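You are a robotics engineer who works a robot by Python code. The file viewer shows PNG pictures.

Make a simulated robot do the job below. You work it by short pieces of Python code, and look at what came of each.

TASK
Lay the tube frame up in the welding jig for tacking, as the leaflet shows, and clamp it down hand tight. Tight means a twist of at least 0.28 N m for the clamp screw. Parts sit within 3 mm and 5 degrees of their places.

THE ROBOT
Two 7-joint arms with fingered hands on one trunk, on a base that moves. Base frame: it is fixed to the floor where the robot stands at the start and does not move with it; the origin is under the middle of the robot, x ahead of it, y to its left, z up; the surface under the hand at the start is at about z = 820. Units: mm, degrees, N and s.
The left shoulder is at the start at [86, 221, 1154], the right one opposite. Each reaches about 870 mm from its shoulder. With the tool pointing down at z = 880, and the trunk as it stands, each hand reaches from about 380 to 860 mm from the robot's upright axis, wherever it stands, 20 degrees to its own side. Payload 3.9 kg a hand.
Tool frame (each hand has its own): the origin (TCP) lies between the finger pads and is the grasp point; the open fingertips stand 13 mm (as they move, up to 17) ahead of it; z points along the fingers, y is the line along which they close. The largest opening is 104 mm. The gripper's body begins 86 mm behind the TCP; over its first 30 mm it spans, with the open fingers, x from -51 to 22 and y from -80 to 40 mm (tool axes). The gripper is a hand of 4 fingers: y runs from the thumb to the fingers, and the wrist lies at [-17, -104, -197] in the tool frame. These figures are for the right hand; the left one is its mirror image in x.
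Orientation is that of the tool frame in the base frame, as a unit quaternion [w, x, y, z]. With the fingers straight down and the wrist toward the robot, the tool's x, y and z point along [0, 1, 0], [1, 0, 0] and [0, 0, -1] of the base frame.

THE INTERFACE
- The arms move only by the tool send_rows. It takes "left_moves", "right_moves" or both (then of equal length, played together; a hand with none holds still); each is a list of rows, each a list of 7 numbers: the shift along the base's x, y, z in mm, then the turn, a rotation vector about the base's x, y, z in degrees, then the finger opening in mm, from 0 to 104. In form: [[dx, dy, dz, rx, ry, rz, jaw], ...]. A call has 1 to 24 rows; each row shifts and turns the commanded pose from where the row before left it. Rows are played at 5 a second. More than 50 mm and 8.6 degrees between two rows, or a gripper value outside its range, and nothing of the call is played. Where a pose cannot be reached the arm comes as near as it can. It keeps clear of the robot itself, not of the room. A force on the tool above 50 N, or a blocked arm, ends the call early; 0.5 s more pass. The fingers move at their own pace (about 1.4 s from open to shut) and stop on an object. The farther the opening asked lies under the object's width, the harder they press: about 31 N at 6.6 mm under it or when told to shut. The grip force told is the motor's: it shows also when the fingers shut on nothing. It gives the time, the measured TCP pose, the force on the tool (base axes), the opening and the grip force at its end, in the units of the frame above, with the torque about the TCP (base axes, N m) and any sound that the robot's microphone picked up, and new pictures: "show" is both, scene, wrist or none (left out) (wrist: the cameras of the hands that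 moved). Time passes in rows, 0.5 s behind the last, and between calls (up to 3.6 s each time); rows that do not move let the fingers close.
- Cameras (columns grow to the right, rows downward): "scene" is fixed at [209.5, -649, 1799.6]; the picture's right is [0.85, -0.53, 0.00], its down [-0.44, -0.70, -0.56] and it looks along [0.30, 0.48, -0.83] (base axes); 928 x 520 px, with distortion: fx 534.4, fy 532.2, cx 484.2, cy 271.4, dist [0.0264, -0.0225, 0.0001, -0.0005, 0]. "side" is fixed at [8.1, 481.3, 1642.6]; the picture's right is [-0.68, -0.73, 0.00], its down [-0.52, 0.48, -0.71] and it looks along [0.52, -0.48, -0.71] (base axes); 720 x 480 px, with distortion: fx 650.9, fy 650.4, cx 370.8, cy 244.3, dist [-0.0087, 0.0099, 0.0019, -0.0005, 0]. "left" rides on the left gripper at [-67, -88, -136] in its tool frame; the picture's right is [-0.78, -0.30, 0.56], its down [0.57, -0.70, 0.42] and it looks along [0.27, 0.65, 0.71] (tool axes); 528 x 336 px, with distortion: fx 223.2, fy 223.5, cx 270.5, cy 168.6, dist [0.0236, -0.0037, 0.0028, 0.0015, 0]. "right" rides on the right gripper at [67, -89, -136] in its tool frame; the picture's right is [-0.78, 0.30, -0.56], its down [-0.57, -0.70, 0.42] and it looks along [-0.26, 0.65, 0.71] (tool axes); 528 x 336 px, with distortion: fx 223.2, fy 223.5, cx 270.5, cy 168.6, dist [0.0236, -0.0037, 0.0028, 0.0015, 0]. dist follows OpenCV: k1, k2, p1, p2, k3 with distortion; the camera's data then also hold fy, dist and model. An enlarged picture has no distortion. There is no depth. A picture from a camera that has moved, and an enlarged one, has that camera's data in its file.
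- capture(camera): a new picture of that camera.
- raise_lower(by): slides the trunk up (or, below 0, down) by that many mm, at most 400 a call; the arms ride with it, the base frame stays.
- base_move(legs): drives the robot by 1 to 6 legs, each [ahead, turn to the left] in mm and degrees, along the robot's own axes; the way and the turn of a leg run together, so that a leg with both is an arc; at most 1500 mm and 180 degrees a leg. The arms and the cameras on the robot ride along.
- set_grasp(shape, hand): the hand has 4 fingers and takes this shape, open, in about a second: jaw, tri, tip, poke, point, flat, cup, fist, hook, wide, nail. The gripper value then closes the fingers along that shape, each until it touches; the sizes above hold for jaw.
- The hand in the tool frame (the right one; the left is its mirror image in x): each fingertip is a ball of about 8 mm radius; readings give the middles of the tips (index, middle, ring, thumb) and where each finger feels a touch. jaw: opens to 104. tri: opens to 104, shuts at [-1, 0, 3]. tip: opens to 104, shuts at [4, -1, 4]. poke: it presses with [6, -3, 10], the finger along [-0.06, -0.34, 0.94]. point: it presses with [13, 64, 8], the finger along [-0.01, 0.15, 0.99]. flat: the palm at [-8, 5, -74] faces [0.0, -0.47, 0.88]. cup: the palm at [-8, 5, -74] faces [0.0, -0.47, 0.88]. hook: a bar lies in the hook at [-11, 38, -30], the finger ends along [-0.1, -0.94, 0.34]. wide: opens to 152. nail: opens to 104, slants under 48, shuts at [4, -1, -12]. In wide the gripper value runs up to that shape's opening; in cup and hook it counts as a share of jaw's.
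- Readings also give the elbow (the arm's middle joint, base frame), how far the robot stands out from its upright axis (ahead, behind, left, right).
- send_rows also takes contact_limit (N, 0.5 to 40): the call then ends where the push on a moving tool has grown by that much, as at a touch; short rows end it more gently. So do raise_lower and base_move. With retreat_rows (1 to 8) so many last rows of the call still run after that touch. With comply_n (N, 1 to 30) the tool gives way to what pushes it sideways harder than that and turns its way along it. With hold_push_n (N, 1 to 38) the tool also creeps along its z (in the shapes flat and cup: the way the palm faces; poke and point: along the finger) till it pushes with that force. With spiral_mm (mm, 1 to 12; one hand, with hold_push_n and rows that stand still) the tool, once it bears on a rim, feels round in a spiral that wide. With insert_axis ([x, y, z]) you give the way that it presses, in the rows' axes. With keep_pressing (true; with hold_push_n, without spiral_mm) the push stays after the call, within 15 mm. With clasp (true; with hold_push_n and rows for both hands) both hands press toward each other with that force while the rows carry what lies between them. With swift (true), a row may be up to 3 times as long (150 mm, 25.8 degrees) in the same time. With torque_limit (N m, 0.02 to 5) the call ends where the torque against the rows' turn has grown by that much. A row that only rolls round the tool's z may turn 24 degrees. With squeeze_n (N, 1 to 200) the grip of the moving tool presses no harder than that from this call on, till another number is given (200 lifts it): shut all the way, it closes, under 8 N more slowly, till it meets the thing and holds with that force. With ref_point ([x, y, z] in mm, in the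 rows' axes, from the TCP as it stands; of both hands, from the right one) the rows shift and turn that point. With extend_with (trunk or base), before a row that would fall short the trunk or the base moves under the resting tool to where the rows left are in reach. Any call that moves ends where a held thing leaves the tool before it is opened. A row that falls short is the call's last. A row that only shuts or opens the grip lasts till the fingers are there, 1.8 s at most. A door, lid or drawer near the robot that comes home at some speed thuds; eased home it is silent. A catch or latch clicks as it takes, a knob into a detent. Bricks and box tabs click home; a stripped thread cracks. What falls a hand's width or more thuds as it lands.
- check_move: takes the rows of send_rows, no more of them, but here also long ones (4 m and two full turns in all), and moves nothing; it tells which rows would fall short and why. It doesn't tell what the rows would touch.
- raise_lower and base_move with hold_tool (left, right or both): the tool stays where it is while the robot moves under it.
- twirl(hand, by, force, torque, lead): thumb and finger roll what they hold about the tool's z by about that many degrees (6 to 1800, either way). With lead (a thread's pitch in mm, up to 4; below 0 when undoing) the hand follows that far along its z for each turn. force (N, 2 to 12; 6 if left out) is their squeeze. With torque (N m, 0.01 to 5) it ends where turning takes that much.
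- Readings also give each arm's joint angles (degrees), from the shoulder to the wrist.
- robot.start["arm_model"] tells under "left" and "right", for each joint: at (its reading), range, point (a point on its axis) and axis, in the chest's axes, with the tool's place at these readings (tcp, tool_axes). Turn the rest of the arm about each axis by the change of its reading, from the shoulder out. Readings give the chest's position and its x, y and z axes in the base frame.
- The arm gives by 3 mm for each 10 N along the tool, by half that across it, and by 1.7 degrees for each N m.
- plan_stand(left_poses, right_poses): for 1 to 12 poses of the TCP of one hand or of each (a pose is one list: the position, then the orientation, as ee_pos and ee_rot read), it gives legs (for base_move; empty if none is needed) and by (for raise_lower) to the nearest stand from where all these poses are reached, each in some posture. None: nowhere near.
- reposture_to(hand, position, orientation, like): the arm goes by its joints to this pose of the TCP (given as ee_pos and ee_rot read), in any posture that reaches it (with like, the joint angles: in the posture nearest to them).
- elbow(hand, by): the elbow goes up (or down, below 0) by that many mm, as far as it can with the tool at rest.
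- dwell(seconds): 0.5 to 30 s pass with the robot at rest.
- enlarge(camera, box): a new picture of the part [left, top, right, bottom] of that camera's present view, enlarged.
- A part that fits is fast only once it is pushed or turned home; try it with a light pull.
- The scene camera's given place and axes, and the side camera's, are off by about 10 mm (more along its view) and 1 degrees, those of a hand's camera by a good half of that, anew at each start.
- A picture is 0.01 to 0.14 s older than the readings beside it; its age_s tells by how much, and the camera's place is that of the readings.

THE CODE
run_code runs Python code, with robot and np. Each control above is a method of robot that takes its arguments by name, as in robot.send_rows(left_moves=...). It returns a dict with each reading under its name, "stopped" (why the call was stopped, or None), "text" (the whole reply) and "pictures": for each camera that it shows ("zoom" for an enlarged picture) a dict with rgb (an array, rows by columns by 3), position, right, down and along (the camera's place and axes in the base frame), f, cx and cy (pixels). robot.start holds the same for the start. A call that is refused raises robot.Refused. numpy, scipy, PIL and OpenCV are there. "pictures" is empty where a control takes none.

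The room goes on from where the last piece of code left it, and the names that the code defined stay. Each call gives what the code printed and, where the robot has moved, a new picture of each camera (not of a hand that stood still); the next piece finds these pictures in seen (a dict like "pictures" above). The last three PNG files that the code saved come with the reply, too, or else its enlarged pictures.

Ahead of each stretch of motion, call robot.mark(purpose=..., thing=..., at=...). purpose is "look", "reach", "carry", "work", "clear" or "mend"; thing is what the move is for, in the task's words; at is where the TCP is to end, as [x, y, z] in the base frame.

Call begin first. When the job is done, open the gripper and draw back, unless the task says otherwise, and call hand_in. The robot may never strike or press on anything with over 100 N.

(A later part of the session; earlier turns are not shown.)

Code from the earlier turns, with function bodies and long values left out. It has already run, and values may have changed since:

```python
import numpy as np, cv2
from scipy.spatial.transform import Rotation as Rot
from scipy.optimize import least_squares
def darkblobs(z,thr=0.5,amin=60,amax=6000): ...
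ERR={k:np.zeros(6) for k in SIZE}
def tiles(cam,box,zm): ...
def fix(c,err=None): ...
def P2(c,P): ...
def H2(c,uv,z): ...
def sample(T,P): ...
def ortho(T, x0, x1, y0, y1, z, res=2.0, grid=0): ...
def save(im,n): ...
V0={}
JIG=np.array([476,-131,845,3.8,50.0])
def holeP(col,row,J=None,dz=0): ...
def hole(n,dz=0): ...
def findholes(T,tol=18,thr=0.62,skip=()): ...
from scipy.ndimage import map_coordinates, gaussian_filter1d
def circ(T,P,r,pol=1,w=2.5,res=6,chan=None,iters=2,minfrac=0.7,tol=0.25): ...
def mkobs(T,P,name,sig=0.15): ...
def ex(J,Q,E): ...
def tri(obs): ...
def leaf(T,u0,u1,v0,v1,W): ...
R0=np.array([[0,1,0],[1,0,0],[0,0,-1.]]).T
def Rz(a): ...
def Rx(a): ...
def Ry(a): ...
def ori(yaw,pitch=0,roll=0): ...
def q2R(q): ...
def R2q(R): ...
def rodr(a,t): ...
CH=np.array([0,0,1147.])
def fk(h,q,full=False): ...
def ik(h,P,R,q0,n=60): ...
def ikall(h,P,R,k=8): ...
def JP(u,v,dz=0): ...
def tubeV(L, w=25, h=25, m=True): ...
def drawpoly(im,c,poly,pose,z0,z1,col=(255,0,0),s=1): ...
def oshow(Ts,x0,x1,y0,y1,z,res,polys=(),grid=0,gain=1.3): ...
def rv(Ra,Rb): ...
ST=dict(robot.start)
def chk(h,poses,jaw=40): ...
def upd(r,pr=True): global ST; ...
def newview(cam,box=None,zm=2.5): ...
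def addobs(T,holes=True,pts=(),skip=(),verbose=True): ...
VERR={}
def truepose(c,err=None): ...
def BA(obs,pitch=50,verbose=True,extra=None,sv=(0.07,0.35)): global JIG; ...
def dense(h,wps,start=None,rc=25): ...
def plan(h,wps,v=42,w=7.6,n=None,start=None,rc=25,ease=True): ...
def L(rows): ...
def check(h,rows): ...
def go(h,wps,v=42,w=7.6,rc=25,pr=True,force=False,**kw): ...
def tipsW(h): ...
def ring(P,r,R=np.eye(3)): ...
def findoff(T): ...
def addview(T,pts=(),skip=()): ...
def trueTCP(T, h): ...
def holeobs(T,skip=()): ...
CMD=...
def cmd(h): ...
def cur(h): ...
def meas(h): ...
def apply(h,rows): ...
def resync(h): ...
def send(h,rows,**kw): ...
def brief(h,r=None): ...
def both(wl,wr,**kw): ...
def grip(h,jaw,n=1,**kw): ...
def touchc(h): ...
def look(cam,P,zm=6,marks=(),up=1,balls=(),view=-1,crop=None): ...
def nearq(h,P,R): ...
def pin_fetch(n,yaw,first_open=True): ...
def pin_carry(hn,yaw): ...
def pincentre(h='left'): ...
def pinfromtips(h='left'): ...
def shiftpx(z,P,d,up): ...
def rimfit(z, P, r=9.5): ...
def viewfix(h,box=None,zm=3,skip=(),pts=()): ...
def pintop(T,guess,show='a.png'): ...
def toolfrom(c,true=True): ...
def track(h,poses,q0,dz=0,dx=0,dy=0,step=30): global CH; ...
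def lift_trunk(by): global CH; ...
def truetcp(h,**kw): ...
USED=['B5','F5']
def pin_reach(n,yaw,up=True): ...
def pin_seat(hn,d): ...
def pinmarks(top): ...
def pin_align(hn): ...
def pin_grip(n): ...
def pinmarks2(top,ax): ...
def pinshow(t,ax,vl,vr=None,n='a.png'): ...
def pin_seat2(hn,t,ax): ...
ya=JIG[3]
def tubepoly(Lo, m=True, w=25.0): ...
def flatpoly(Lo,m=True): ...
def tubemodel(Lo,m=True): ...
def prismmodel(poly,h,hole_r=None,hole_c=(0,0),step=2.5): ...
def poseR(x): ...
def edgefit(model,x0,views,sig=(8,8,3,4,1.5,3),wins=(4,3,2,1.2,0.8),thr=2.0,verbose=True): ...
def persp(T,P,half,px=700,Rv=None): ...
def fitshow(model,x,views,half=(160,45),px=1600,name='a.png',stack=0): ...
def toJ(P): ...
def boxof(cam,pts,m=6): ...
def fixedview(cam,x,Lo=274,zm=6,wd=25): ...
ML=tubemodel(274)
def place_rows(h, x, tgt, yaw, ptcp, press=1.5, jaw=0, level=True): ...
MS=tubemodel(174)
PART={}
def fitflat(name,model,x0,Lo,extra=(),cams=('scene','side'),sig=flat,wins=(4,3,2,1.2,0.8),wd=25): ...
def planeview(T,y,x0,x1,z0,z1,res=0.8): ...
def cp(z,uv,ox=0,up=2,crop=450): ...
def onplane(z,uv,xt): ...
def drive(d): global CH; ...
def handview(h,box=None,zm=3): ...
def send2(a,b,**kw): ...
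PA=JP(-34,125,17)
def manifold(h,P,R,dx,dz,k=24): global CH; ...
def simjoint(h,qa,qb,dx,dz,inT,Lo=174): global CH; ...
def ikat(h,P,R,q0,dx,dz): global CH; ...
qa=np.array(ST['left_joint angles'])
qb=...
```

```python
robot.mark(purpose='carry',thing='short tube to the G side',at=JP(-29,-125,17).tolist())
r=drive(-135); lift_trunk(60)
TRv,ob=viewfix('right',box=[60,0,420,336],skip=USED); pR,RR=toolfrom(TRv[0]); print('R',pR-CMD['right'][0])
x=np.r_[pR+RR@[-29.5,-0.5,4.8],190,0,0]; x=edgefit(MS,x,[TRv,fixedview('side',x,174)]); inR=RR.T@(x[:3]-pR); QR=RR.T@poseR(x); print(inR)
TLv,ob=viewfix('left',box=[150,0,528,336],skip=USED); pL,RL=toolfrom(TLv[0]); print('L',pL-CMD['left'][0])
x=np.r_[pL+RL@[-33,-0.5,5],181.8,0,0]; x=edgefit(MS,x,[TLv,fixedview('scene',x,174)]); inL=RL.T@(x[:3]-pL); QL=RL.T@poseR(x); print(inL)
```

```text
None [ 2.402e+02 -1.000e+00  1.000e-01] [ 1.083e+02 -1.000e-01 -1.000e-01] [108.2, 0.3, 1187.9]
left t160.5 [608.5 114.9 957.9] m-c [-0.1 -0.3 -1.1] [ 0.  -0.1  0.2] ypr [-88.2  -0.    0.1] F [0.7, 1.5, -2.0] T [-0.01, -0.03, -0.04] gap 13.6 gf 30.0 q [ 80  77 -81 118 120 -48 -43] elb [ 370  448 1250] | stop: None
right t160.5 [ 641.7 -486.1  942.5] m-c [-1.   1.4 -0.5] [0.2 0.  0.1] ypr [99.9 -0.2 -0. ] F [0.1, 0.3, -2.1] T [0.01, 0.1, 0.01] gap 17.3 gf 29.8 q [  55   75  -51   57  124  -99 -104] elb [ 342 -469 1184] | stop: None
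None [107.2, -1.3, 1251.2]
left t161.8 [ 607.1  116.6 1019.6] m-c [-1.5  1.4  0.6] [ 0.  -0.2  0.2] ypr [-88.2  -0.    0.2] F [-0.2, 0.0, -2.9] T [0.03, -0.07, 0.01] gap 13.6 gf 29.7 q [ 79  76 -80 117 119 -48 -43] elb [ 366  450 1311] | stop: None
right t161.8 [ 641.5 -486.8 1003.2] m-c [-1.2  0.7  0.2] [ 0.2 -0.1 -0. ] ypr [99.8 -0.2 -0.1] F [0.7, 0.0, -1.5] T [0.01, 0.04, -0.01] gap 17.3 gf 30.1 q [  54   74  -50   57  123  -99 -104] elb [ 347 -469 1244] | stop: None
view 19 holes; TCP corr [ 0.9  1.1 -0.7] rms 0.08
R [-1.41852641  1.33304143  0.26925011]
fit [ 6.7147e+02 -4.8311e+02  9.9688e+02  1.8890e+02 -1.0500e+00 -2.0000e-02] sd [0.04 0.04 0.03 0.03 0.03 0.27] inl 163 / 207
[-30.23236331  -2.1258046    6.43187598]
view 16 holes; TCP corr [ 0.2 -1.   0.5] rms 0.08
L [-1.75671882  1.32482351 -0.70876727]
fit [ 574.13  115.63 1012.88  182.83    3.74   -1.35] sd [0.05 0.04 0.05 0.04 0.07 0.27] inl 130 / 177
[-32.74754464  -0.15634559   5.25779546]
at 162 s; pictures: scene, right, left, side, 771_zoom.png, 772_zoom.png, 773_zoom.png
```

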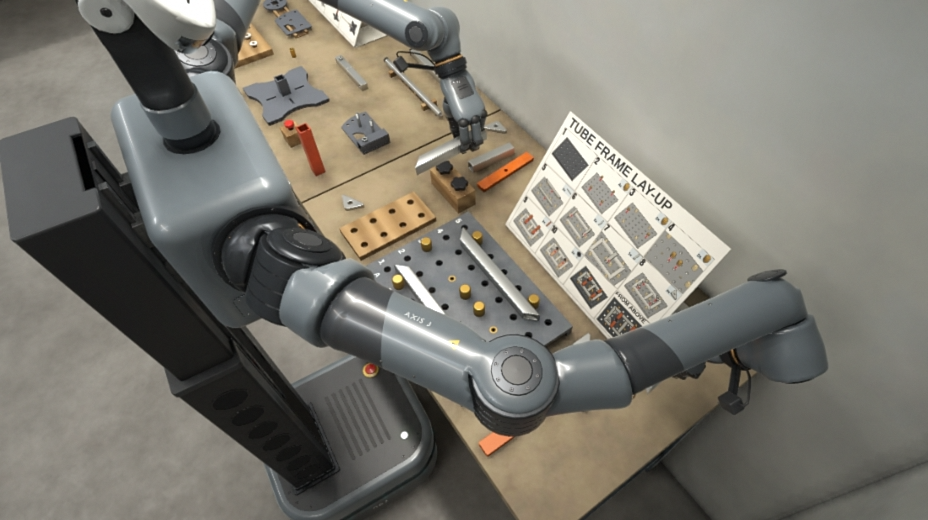

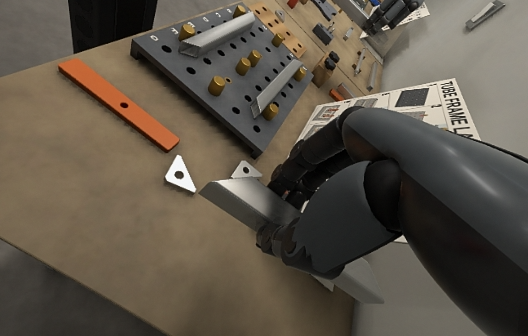

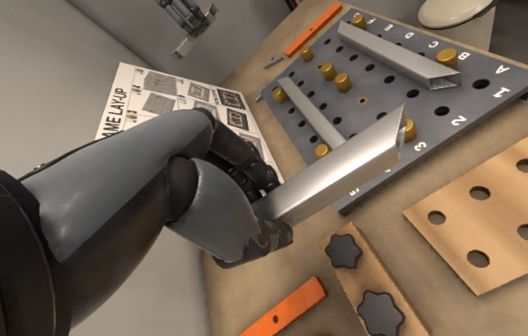

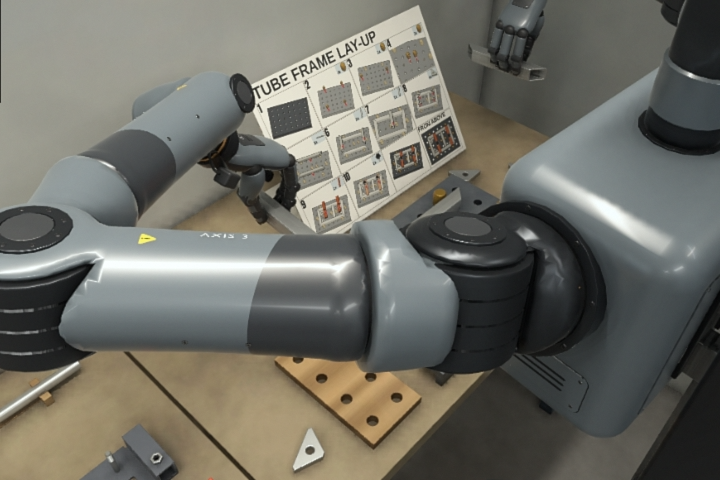

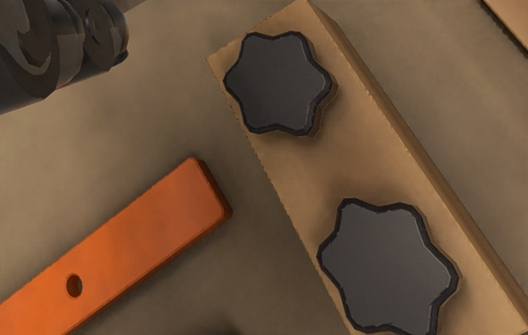

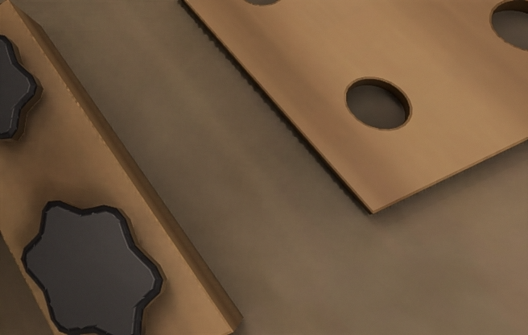

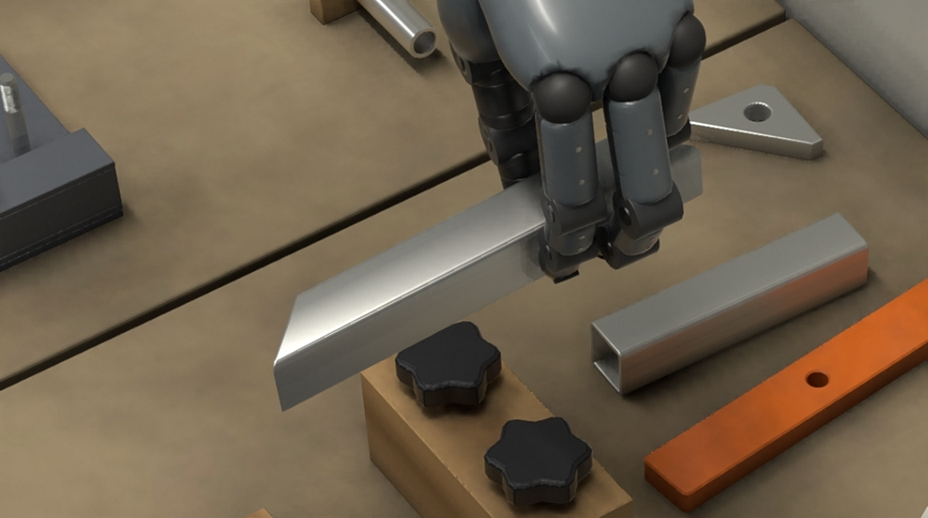

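```python
def handfor(c,yaw,inT,Q):
    R=Rz(yaw)@Q.T; return np.array(c)-R@inT,R
CMD['left'][0]+=[-1.2,1.2,-0.3]; CMD['right'][0]+=[-1.2,1.0,0]
# A side: outer side toward +v -> heading ya
Ph,Rh=handfor(JP(-0.6,126,12.5+32),ya,inL,QL); print(Ph,Rot.from_matrix(Rh@R0.T).as_euler('ZYX',degrees=True))
robot.mark(purpose='carry',thing='short tube to the A side',at=(Ph-[0,0,32]).tolist())
wl=[([490,95,965],ori(-135),0),([445,60,950],ori(-185),0),([430,20,938],ori(-230),0),(Ph+[0,0,18],Rh,0),(Ph,Rh,0)]
rows=plan('left',wl,v=36,w=7.5,rc=20); print(len(rows))
print(chk('left',[(w[0],w[1]) for w in wl],0)['text'].split('\n')[0])
go('left',wl,v=36,w=7.5,rc=20)
def measure_held(h,model,inT,Q,Lo,other=True,box=None,show=True,sig=(6,6,3,3,3,2),half=None):
    T,ob=viewfix(h,box=box or ([100,20,528,336] if h=='left' else [0,20,430,336]),skip=USED); p,R=toolfrom(T[0])
    e=Rot.from_matrix(R@Q).as_euler('ZYX',degrees=True); x=np.r_[p+R@inT,e]
    V=[T,fixedview('scene',x,Lo),fixedview('side',x,Lo)]
    if other:
        o='right' if h=='left' else 'left'; To,ob2=viewfix(o,box=[80,0,350,220] if o=='right' else [200,0,480,240],zm=4,skip=USED)
        if len(ob2)>=3: V.append(To)
    x=edgefit(model,x,V,sig); print('in jig',np.round(toJ(x),2),'yaw-ya',round((x[3]-ya+180)%360-180,2),'true-cmd',np.round(p-CMD[h][0],1),'in tool',np.round(R.T@(x[:3]-p),1))
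    if show: fitshow(model,x,V,half or (Lo/2+30,28),1100)
    return x,p,R
x,p,R=measure_held('left',MS,inL,QL,174)
```

```text
[427.05823275  -1.35576148 900.63323636] [93.36046244 -1.43931948 -3.44441536]
26
every row is in reach
left t168.0 [425.8  -2.5 900.9] m-c [-1.3 -1.1  0.3] [0.  0.4 0.5] ypr [93.8 -1.5 -3. ] F [-1.2, -0.3, -2.4] T [-0.01, 0.05, 0.05] gap 13.6 gf 29.6 q [  93   17 -101  118   98  -98 -147] elb [ 486  186 1265] | stop: None
view: few holes 0
view 17 holes; TCP corr [ 1.   1.2 -0.6] rms 0.07
fit [ 4.5882e+02 -2.7400e+00  8.9683e+02  3.3500e+00  9.4000e-01  5.9000e-01] sd [0.03 0.05 0.05 0.04 0.05 0.19] inl 202 / 331
in jig [ -2.03 122.85  43.98] yaw-ya -1.03 true-cmd [ 0.3 -2.2  0.1] in tool [-31.2  -1.4   5.5]
at 168 s; pictures: scene, left, side, a.png
```

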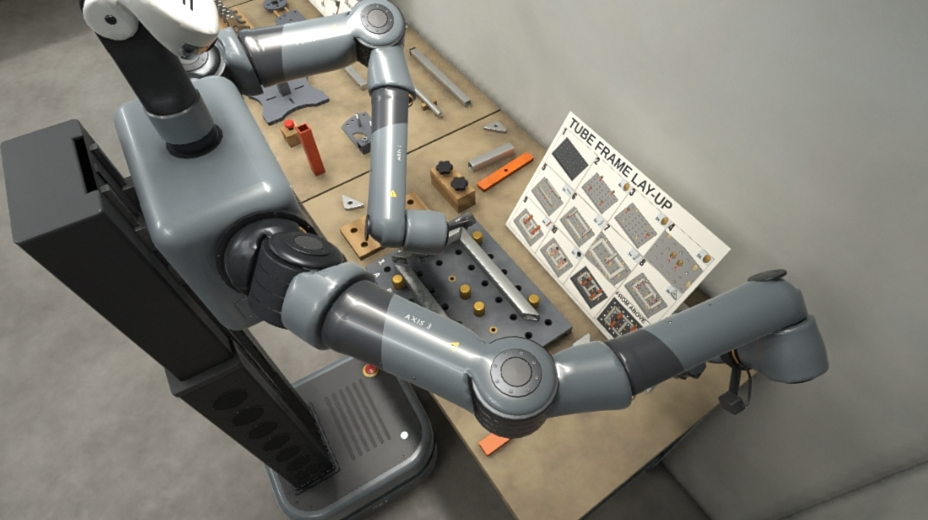

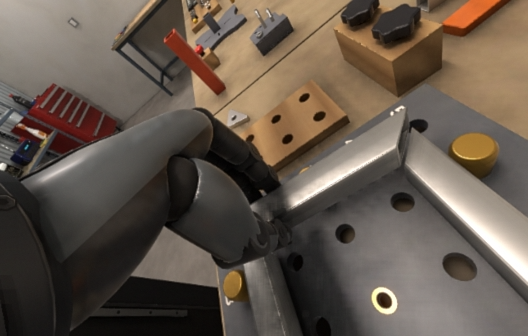

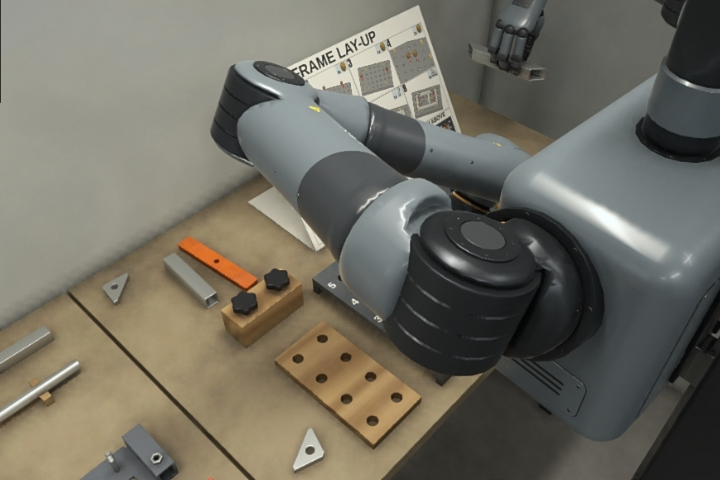

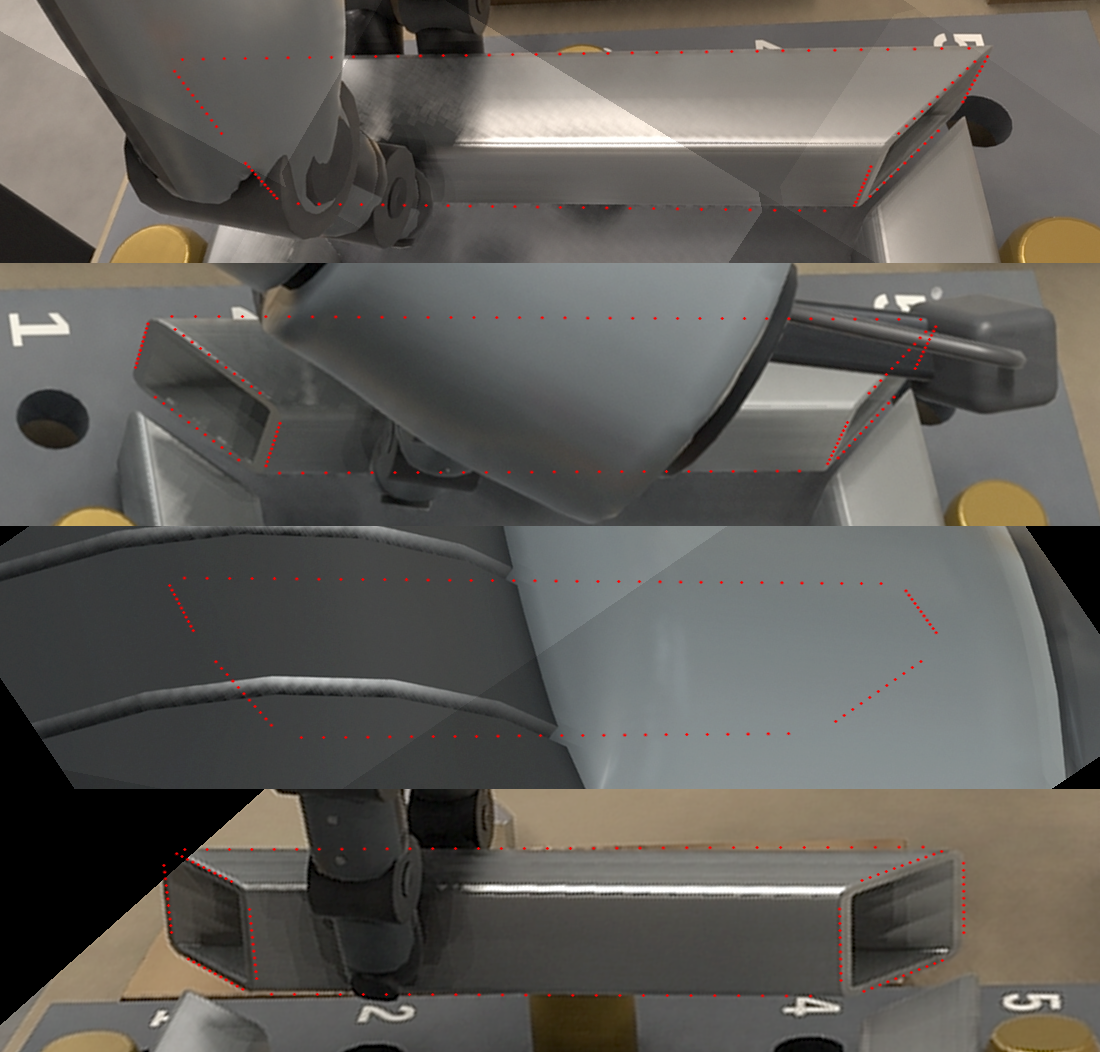

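```python
def jigmodel(skip):
    P=[];Tn=[]; th=np.radians(np.arange(0,360,10))
    for ci,cn in enumerate('ABCDEFG'):
        for r_ in range(1,6):
            n=cn+str(r_); c=np.array([(r_-3)*50.,(3-ci)*50.,0])
            if n in skip: continue
            r=7.1 if n in('C3','F3') else 7.95
            P.append(c+np.c_[r*np.cos(th),r*np.sin(th),0*th]); Tn.append(np.c_[-np.sin(th),np.cos(th),0*th])
    return np.array(P),np.array(Tn)
print(circ(V0['side'],hole('C3'),7.2,0,w=1.5),circ(V0['side'],hole('F3'),7.2,0,w=1.5),circ(V0['side'],hole('C3'),4,0,w=1.5),hole('C3'),hole('F3'))
def viewfix(h,box=None,zm=3,skip=(),T=None,verbose=True):
    if T is None: T=newview(h,box or ([240,60,528,336] if h=='left' else [0,60,290,336]),zm)
    key=(h,T[0]['view']); VERR[key]=np.zeros(6); c=T[0]
    Pj,Tj=jigmodel(skip); Rj=Rz(JIG[3]); Pw=Pj@Rj.T+JIG[:3]; Tw=Tj@Rj.T; nh=len(Pw); Pw=Pw.reshape(-1,3);Tw=Tw.reshape(-1,3); hid=np.repeat(np.arange(nh),36)
    e=np.zeros(6); good=np.ones(nh,bool)
    for w in(4,3,1.8,1.0,0.7):
        Rc,pc=truepose(c); v=Pw-pc; v/=np.linalg.norm(v,axis=1)[:,None]; n=np.cross(v,Tw); n/=np.linalg.norm(n,axis=1)[:,None]
        ss=np.arange(-w-0.8,w+0.81,0.1); im=sample(T,Pw[:,None]+n[:,None]*ss[None,:,None]).astype(float); val=(im.sum(2)>0).all(1)&((Pw-pc)@Rc[:,2]>20)
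        g=np.linalg.norm(gaussian_filter1d(im,1.8,axis=1,order=1),axis=2)*10/np.sqrt(3)/(0.5+im.mean((1,2))[:,None]/200)
        pk=(g>=np.roll(g,1,1))&(g>np.roll(g,-1,1)); pk[:,:8]=False; pk[:,-8:]=False
        sc=np.where(pk,np.minimum(g,30)*np.exp(-0.5*(ss/w)**2),0); i=sc.argmax(1); ok=val&(sc.max(1)>0)&(g[np.arange(len(i)),i]>10)
        # keep holes whose rim fits one common shift
        good=np.zeros(nh,bool)
        for k in range(nh):
            m=ok&(hid==k)
            if m.sum()<16: continue
            A=n[m][:,:2];b=ss[i[m]]; wt=np.ones(m.sum())
            for _ in range(6):
                s=np.linalg.lstsq(A*wt[:,None],b*wt,rcond=None)[0]; rr=A@s-b; wt=1/np.sqrt(1+(rr/0.3)**2)**2
            good[k]=(np.abs(rr)<0.4).sum()>=(16 if w<2 else 18)
        ok&=good[hid]
        if good.sum()<2: VERR[key]=np.zeros(6); print('view: few holes',good.sum()); return T,[]
        Q=Pw[ok]+n[ok]*ss[i[ok]][:,None]; ray=(Q-pc)@Rc; nrm=np.cross(Q-pc,Tw[ok]); nrm/=np.linalg.norm(nrm,axis=1)[:,None]; nc=nrm@Rc; Pk=Pw[ok]
        fs=max(0.15,w/6)
        def res(e):
            R,p=truepose(dict(c,view=-5),ERR[h]+e); r=np.einsum('ij,ij->i',(Pk-p)@R,nc)/fs
            return np.r_[np.sign(r)*np.sqrt(np.log1p(r*r)+1e-12)*0.4,e[:3]/np.radians(0.06),e[3:]/1.0]
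        e=least_squares(res,e,x_scale=[1e-3]*3+[1]*3).x; VERR[key]=e
    if verbose: print('view',h,int(good.sum()),'holes; corr',np.round(trueTCP(T,h),1))
    return T,[0]*int(good.sum()+1)
def measure_held(h,model,inT,Q,Lo,other=True,box=None,show=True,sig=(6,6,3,3,3,2),half=None,cams=('scene','side'),skip=()):
    T,ob=viewfix(h,box=box or ([100,20,528,336] if h=='left' else [0,20,430,336]),skip=USED+list(skip)); p,R=toolfrom(T[0])
    e=Rot.from_matrix(R@Q).as_euler('ZYX',degrees=True); x=np.r_[p+R@inT,e]
    V=[T]+[fixedview(c,x,Lo) for c in cams]
    if other:
        o='right' if h=='left' else 'left'; To,ob2=viewfix(o,box=[80,0,350,220] if o=='right' else [200,0,480,240],zm=4,skip=USED+list(skip))
        if len(ob2)>=3: V.append(To)
    x=edgefit(model,x,V,sig); print('in jig',np.round(toJ(x),2),'yaw-ya',round((x[3]-ya+180)%360-180,2),'true-cmd',np.round(p-CMD[h][0],1),'in tool',np.round(R.T@(x[:3]-p),1))
    if show: fitshow(model,x,V,half or (Lo/2+30,28),1100)
    return x,p,R
x,p,R=measure_held('left',MS,inL,QL,174,cams=('scene',))
```

```text
(array([466.44246285, -75.30639422, 852.8495254 ]), np.float64(7.530581711483772), np.float64(0.9555555555555556)) (array([ 477.88204637, -224.81696238,  852.8495254 ]), np.float64(5.350783595749971), np.float64(0.7333333333333333)) (array([466.3695535, -75.1923791, 852.8495254]), np.float64(4.346304297486184), np.float64(0.9777777777777777)) [466.41305521 -75.22663391 852.8495254 ] [ 477.86989746 -224.7897611   852.8495254 ]
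view left 7 holes; corr [-1.3 -0.8 -0.3]
view: few holes 1
fit [ 4.5833e+02 -3.4300e+00  8.9708e+02  3.6600e+00  8.3000e-01  3.4700e+00] sd [0.05 0.09 0.15 0.05 0.08 0.2 ] inl 164 / 200
in jig [ -2.58 122.21  44.23] yaw-ya -0.72 true-cmd [-0.9 -3.  -0.2] in tool [-32.   -1.3   5. ]
at 168 s; pictures: a.png
```

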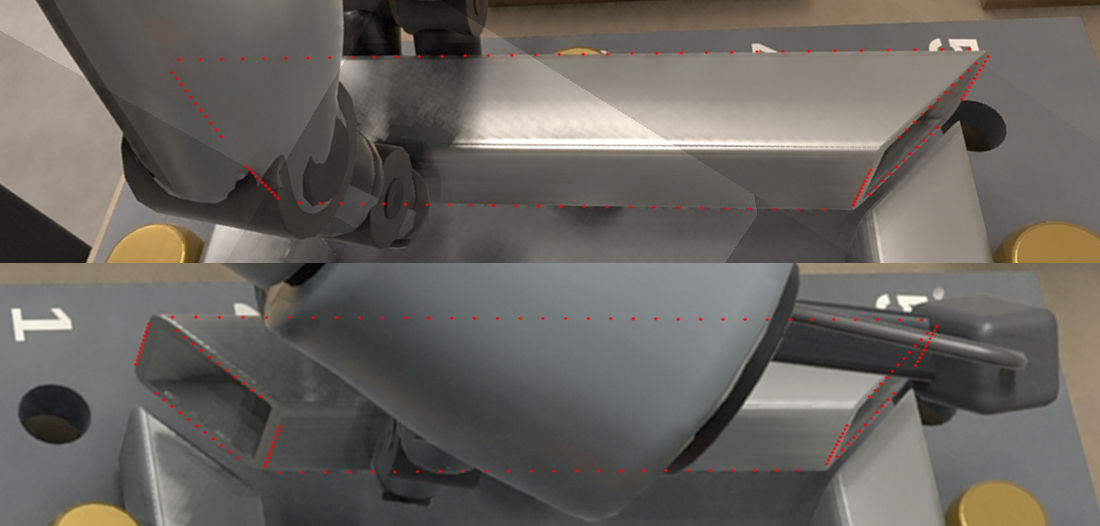

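```python
def jigmodel(skip):
    P=[];Tn=[]; th=np.radians(np.arange(0,360,10))
    for ci,cn in enumerate('ABCDEFG'):
        for r_ in range(1,6):
            n=cn+str(r_); c=np.array([(r_-3)*50.,(3-ci)*50.,0])
            if n in skip: continue
            r=7.5 if n in('C3','F3') else 7.95
            P.append(c+np.c_[r*np.cos(th),r*np.sin(th),0*th]); Tn.append(np.c_[-np.sin(th),np.cos(th),0*th])
    return np.array(P),np.array(Tn)
viewfix_edge=viewfix
def viewfix(h,box=None,zm=3,skip=(),verbose=True):
    T=newview(h,box or ([240,60,528,336] if h=='left' else [0,60,290,336]),zm)
    key=(h,T[0]['view']); ob=holeobs(T,skip)
    if len(ob)>=6:
        c=T[0]; Pw=np.array([hole(o['id']) for o in ob]); N=np.array([o['n'] for o in ob])
        def res(e):
            R,p=truepose(dict(c,view=-5),ERR[h]+e); q=(Pw-p)@R
            r=((q[:,:2]/q[:,2:]-N)*q[:,2:]).ravel()/0.12
            return np.r_[np.sign(r)*np.sqrt(2*(np.sqrt(1+r*r/4)-1)*4+1e-12),e[:3]/np.radians(0.06),e[3:]/0.9]
        f=least_squares(res,np.zeros(6),x_scale=[1e-3]*3+[1]*3); VERR[key]=f.x
        if verbose: print('view',h,len(ob),'holes; corr',np.round(trueTCP(T,h),1),'rms',round(np.sqrt(np.mean(f.fun[:-6]**2))*0.12,2))
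        return T,ob
    return viewfix_edge(h,skip=skip,T=T,verbose=verbose)
x,p,R=measure_held('left',MS,inL,QL,174,cams=('scene',))
```

```text
view left 7 holes; corr [-1.3 -0.8 -0.3]
view right 17 holes; corr [ 1.   1.2 -0.7] rms 0.07
fit [458.47  -3.14 896.82   3.75   1.52   0.91] sd [0.03 0.05 0.04 0.04 0.04 0.16] inl 286 / 326
in jig [ -2.41 122.48  43.97] yaw-ya -0.63 true-cmd [-0.9 -3.  -0.1] in tool [-32.1  -1.1   5.3]
at 168 s; pictures: a.png
```

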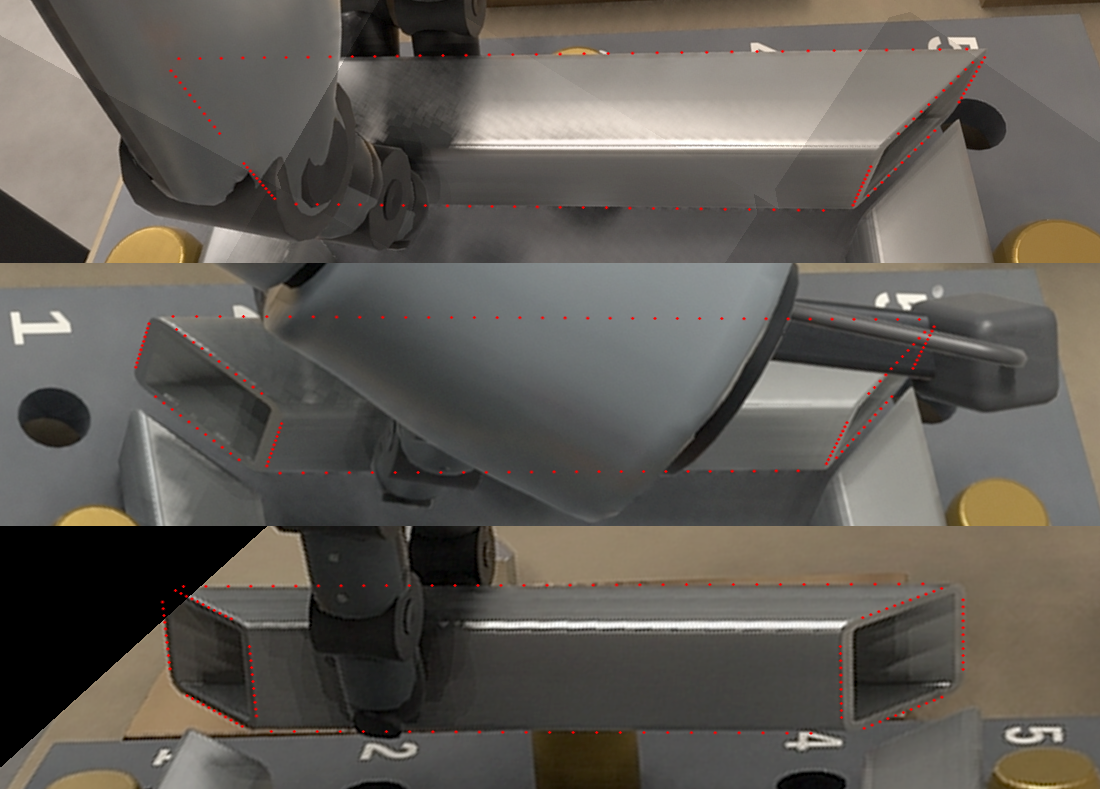

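```python
def slot_rows(h,x,entry,final,yaw,ptcp,press=1.5,step=5.0,zent=12.5+27.5):
    Q=Rz(yaw)@poseR(x).T; w=Rot.from_matrix(Q).as_rotvec(degrees=True)
    p1=JP(*entry,zent)+Q@(ptcp-x[:3]); p2=JP(*entry,12.5+21)+Q@(ptcp-x[:3]); p3=JP(*final,12.5+15)+Q@(ptcp-x[:3]); d=p1-ptcp
    print('corr',np.round(d,1),np.round(w,1))
    rows=[[*(d*.65),*(w*.65),0],[*(d*.35),*(w*.35),0],[*((p2-p1)/2),0,0,0,0],[*((p2-p1)/2),0,0,0,0],[*(p3-p2),0,0,0,0]]
    H=15+press; rows+=[[0,0,-H*.3,0,0,0,0]]*2+[[0,0,-H*.2,0,0,0,0]]*2
    return rows
rows=slot_rows('left',x,(-0.6,125.9),(-0.6,125.2),ya,p)
r=send('left',rows,contact_limit=9); brief('left')
inL=R.T@(x[:3]-p); QL=R.T@poseR(x)
x,p,R=measure_held('left',MS,inL,QL,174,cams=('scene',))
```

```text
corr [ 1.5  3.2 -4.8] [-0.8 -1.6  0.6]
left t170.1 [428.1  -1.  868.4] m-c [-0.5 -2.2  1.6] [-0.3  0.3  0.2] ypr [94.3 -0.3 -4.6] F [-0.6, -0.6, 1.2] T [0.04, 0.06, 0.01] gap 13.6 gf 29.7 q [  90   15 -105  117   93  -95 -145] elb [ 485  180 1246] | stop: None
view left 7 holes; corr [ 0. -1. -1.]
view right 14 holes; corr [ 0.8  1.2 -0.5] rms 0.06
fit [ 4.6098e+02  7.3000e-01  8.6516e+02  5.2400e+00 -3.0000e-02  1.3000e-01] sd [0.04 0.06 0.06 0.05 0.05 0.2 ] inl 211 / 274
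in jig [  0.38 126.15  12.31] yaw-ya 0.86 true-cmd [-0.8 -2.9  1.5] in tool [-32.9  -0.1   5.8]
at 170 s; pictures: scene, left, side, a.png
```

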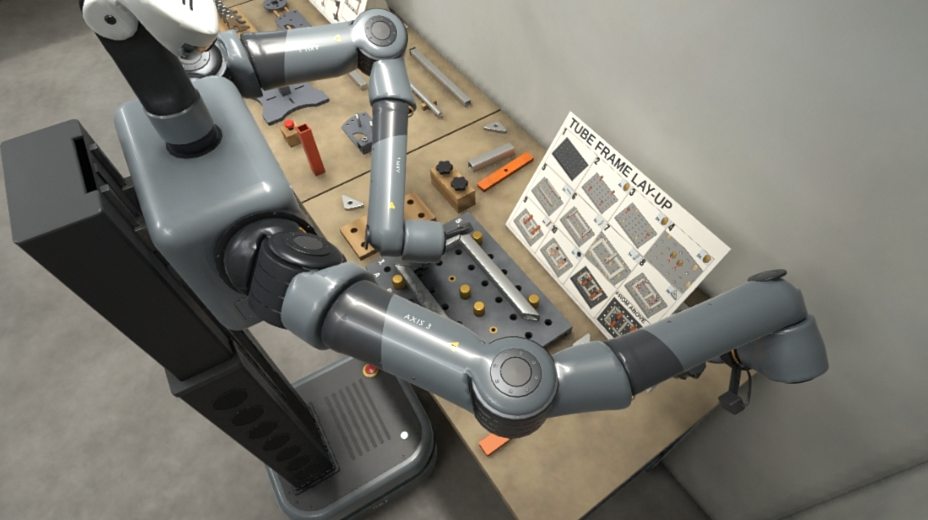

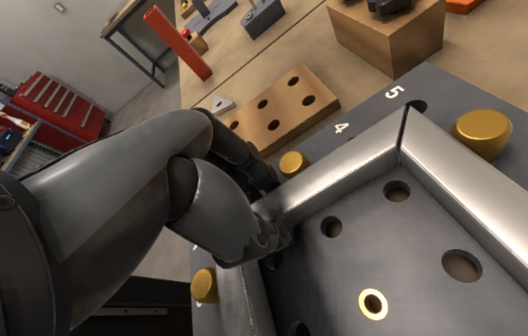

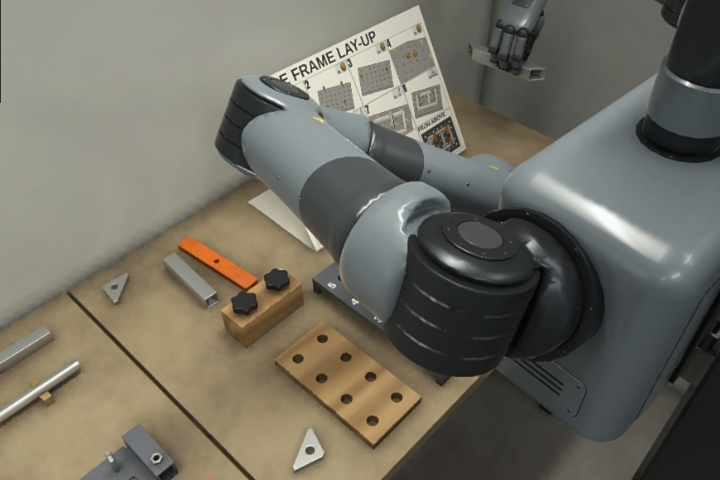

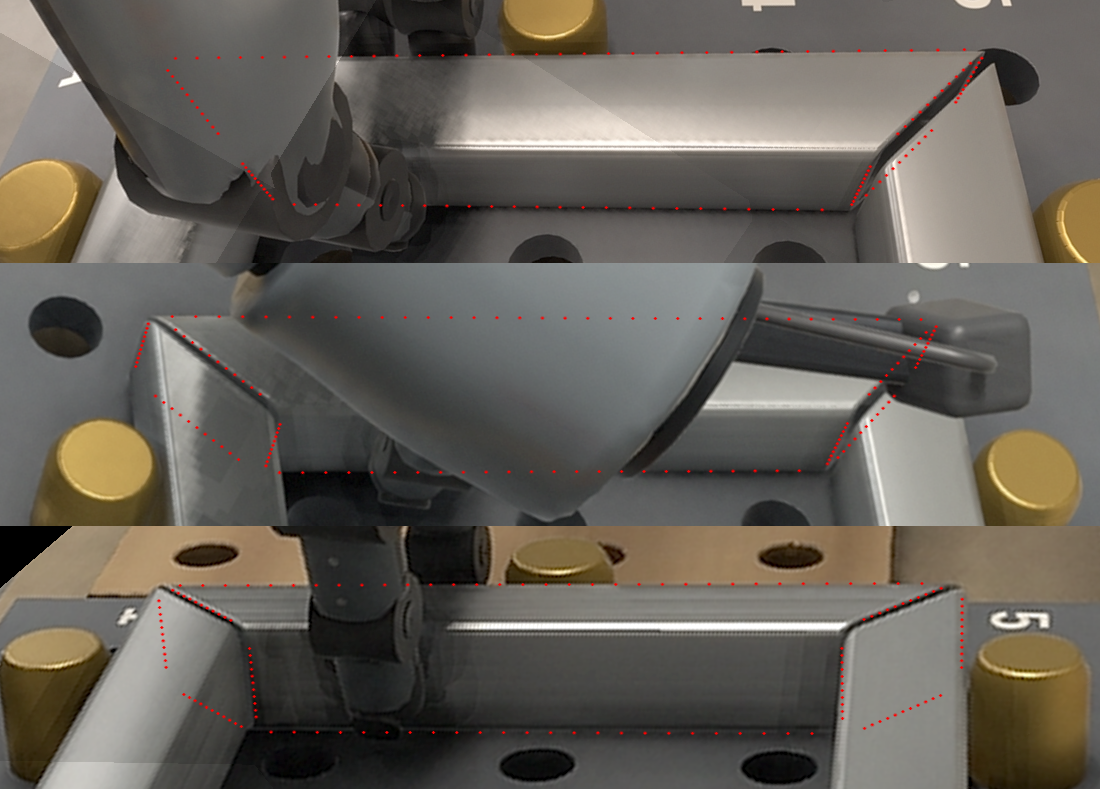

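```python
def nudge(h,x,uv,yaw,ptcp,dz=0,n=1):
    Q=Rz(yaw-x[3]); c=JP(*uv,0); c[2]=x[2]; d=c+Q@(ptcp-x[:3])-ptcp; w=(yaw-x[3]+180)%360-180
    return [[d[0]/n,d[1]/n,dz/n,0,0,w/n,0]]*n
r=send('left',nudge('left',x,(-0.2,124.9),ya,p,dz=0.3)); brief('left')
p0,R=cmd('left')
xc=PART['cross']; aC=Rz(xc[3])[:,0]; gC=np.r_[xc[:2],837.5]-37.5*aC; RnC=ori(xc[3]-90)
robot.mark(purpose='clear',thing='short tube',at=[gC[0]-40,gC[1],960])
send('left',[[0,0,0,0,0,0,38]])
wl=[(p0+[0,0,50],R,38),([440,40,945],ori(-215),40),([500,100,955],ori(-160),40),([gC[0]-10,gC[1],935],RnC,42)]
print(chk('left',[(w[0],w[1]) for w in wl],40)['text'].split('\n')[0])
robot.mark(purpose='reach',thing='cross tube',at=gC.tolist())
go('left',wl,v=45,w=8.3,rc=25)
x=np.r_[JP(0,125,12.5),ya,0,0]
TRv,ob=viewfix('right',box=[80,0,350,220],zm=4,skip=USED)
for n,x0,M,Lo in[('A',x,MS,174),('near',PART['near'],ML,274),('far',PART['far'],ML,274)]:
    x,V=fitflat(n,M,x0,Lo,[TRv],wins=(2,1.2,0.8)); print(n,np.round(toJ(x),2),round((x[3]-ya+45)%90-45,2))
```

```text
left t170.5 [428.   -1.1 868.4] m-c [-0.1 -1.5  1.3] [-0.   0.6  0.4] ypr [93.6 -0.6 -4.4] F [-0.5, 0.0, 0.3] T [0.04, 0.11, 0.06] gap 13.6 gf 29.8 q [  91   15 -105  117   92  -95 -146] elb [ 485  180 1246] | stop: None
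every row is in reach
left t177.4 [690.7 208.6 937.1] m-c [-0.1 -0.1  2.1] [-0.1 -0.1  0.4] ypr [-88.1  -0.1   0.1] F [-0.3, 0.3, 0.5] T [-0.01, 0.03, 0.0] gap 40.2 gf 0.0 q [ 80  67 -92  87 136 -52 -73] elb [ 401  422 1283] | stop: None
view right 15 holes; corr [-0.2  0.  -1.5] rms 0.05
fit [ 4.6088e+02 -4.3000e-01  8.6535e+02  5.0100e+00 -0.0000e+00  0.0000e+00] sd [0.04 0.04 0.02 0.03 0.01 0.01] inl 165 / 239
A [  0.2 125.   12.5] 0.63
fit [ 395.04 -131.89  865.34   94.52    0.      0.  ] sd [0.03 0.06 0.02 0.01 0.01 0.01] inl 206 / 248
near [-75.49  -1.04  12.49] 0.14
fit [ 5.4485e+02 -1.1989e+02  8.6533e+02 -8.5900e+01  1.0000e-02  0.0000e+00] sd [0.02 0.04 0.02 0.01 0.01 0.01] inl 310 / 365
far [74.8  -0.52 12.48] -0.28
at 177 s; pictures: scene, left, side, 902_zoom.png, 903_zoom.png, 904_zoom.png
```

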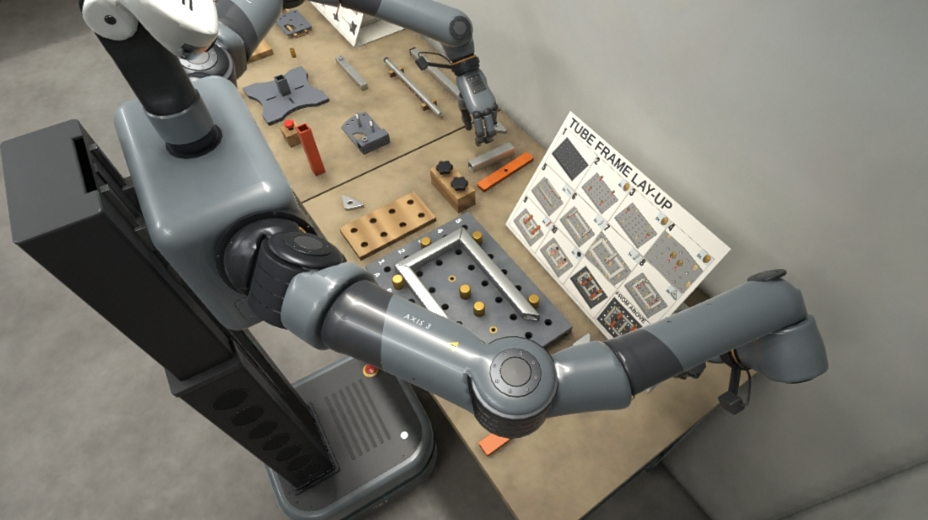

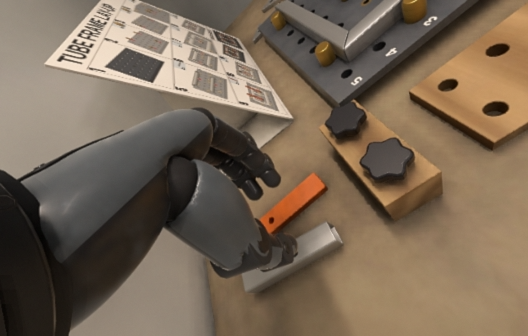

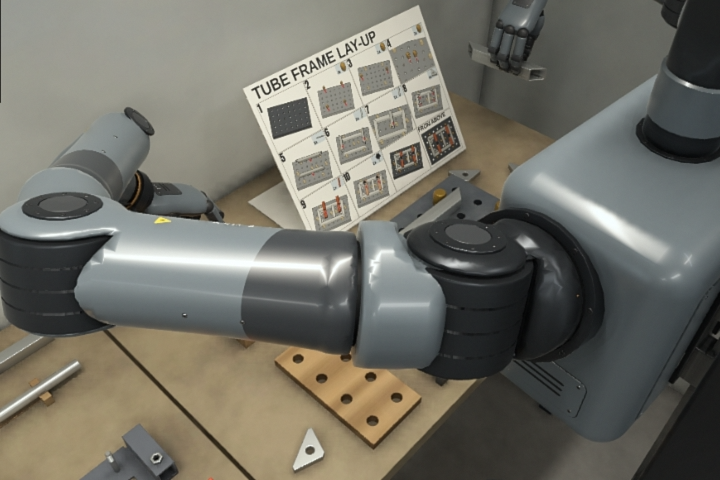

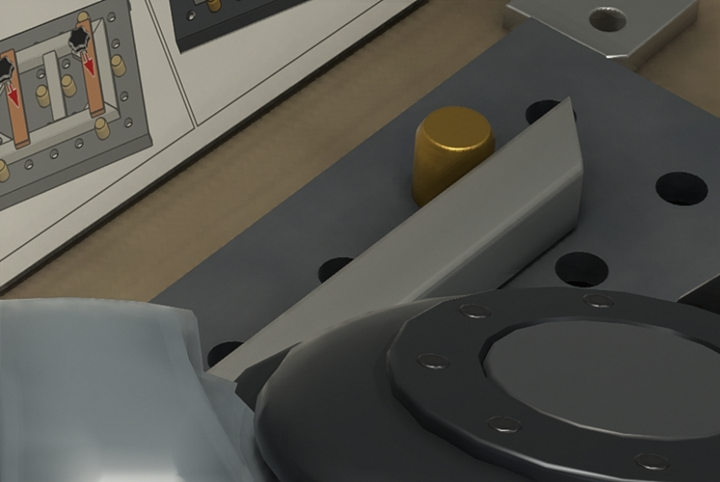

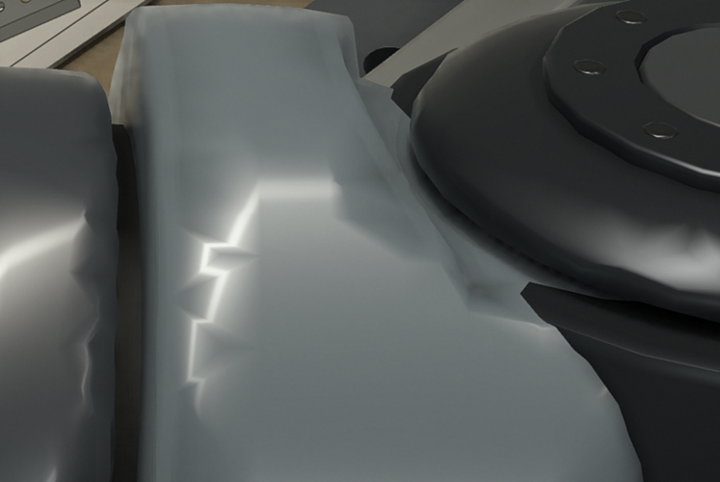

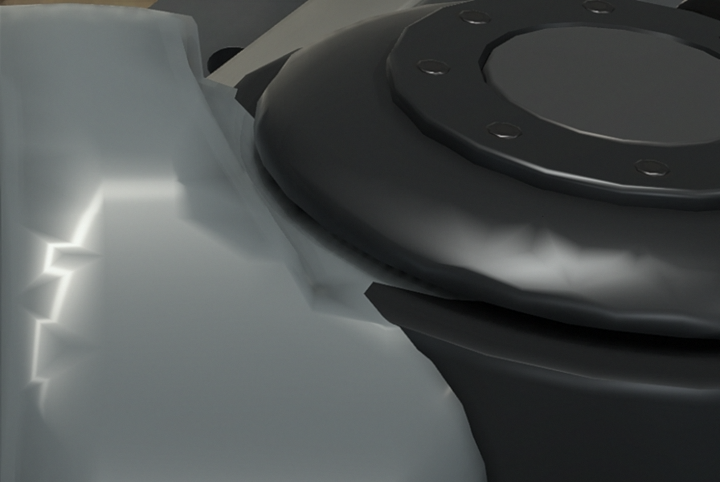

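```python
x,pR,RR=measure_held('right',MS,inR,QR,174,other=False,cams=('side',),show=False); inR=RR.T@(x[:3]-pR); QR=RR.T@poseR(x)
Ph,Rh=handfor(JP(-0.25,-127,12.5+32),ya+180,inR,QR); print(Ph,Rot.from_matrix(Rh@R0.T).as_euler('ZYX',degrees=True))
robot.mark(purpose='carry',thing='short tube to the G side',at=(Ph-[0,0,32]).tolist())
wr=[([500,-400,965],ori(97),0),(Ph+[0,-10,30],Rh,0),(Ph,Rh,0)]
go('right',wr,v=38,rc=40)
x,p,R=measure_held('right',MS,inR,QR,174)
```

```text
view right 14 holes; corr [-0.3 -0.2 -1.5] rms 0.07
fit [ 6.7140e+02 -4.8347e+02  9.9808e+02 -1.7140e+02 -1.6000e-01 -2.4000e-01] sd [0.04 0.04 0.04 0.03 0.04 0.27] inl 160 / 204
in jig [ 173.2  -372.71  145.23] yaw-ya -175.78 true-cmd [-0.6  0.4  1.1] in tool [-30.5  -2.6   6.1]
[ 449.09411699 -252.12336525  903.26337927] [95.56048256  0.10909873 -0.25843035]
right t180.0 [ 448.6 -251.6  905.1] m-c [-0.5  0.5  1.8] [-0.   0.  -0.2] ypr [95.4  0.1 -0.2] F [-0.7, 0.6, -1.8] T [-0.01, 0.05, 0.0] gap 16.6 gf 30.2 q [ 26 102 -52 135 121 -44 -74] elb [ 224 -509 1296] | stop: None
view right 10 holes; corr [ 0.4 -0.6  0. ] rms 0.05
view left 11 holes; corr [-0.4  0.8 -0.6]
fit [ 478.96 -250.72  897.28 -175.33   -0.99    1.51] sd [0.05 0.04 0.06 0.04 0.05 0.22] inl 115 / 160
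in jig [  -0.9  -125.94   44.43] yaw-ya -179.71 true-cmd [-1.4  1.   0. ] in tool [-31.2  -2.6   6.1]
at 180 s; pictures: scene, right, side, a.png
```

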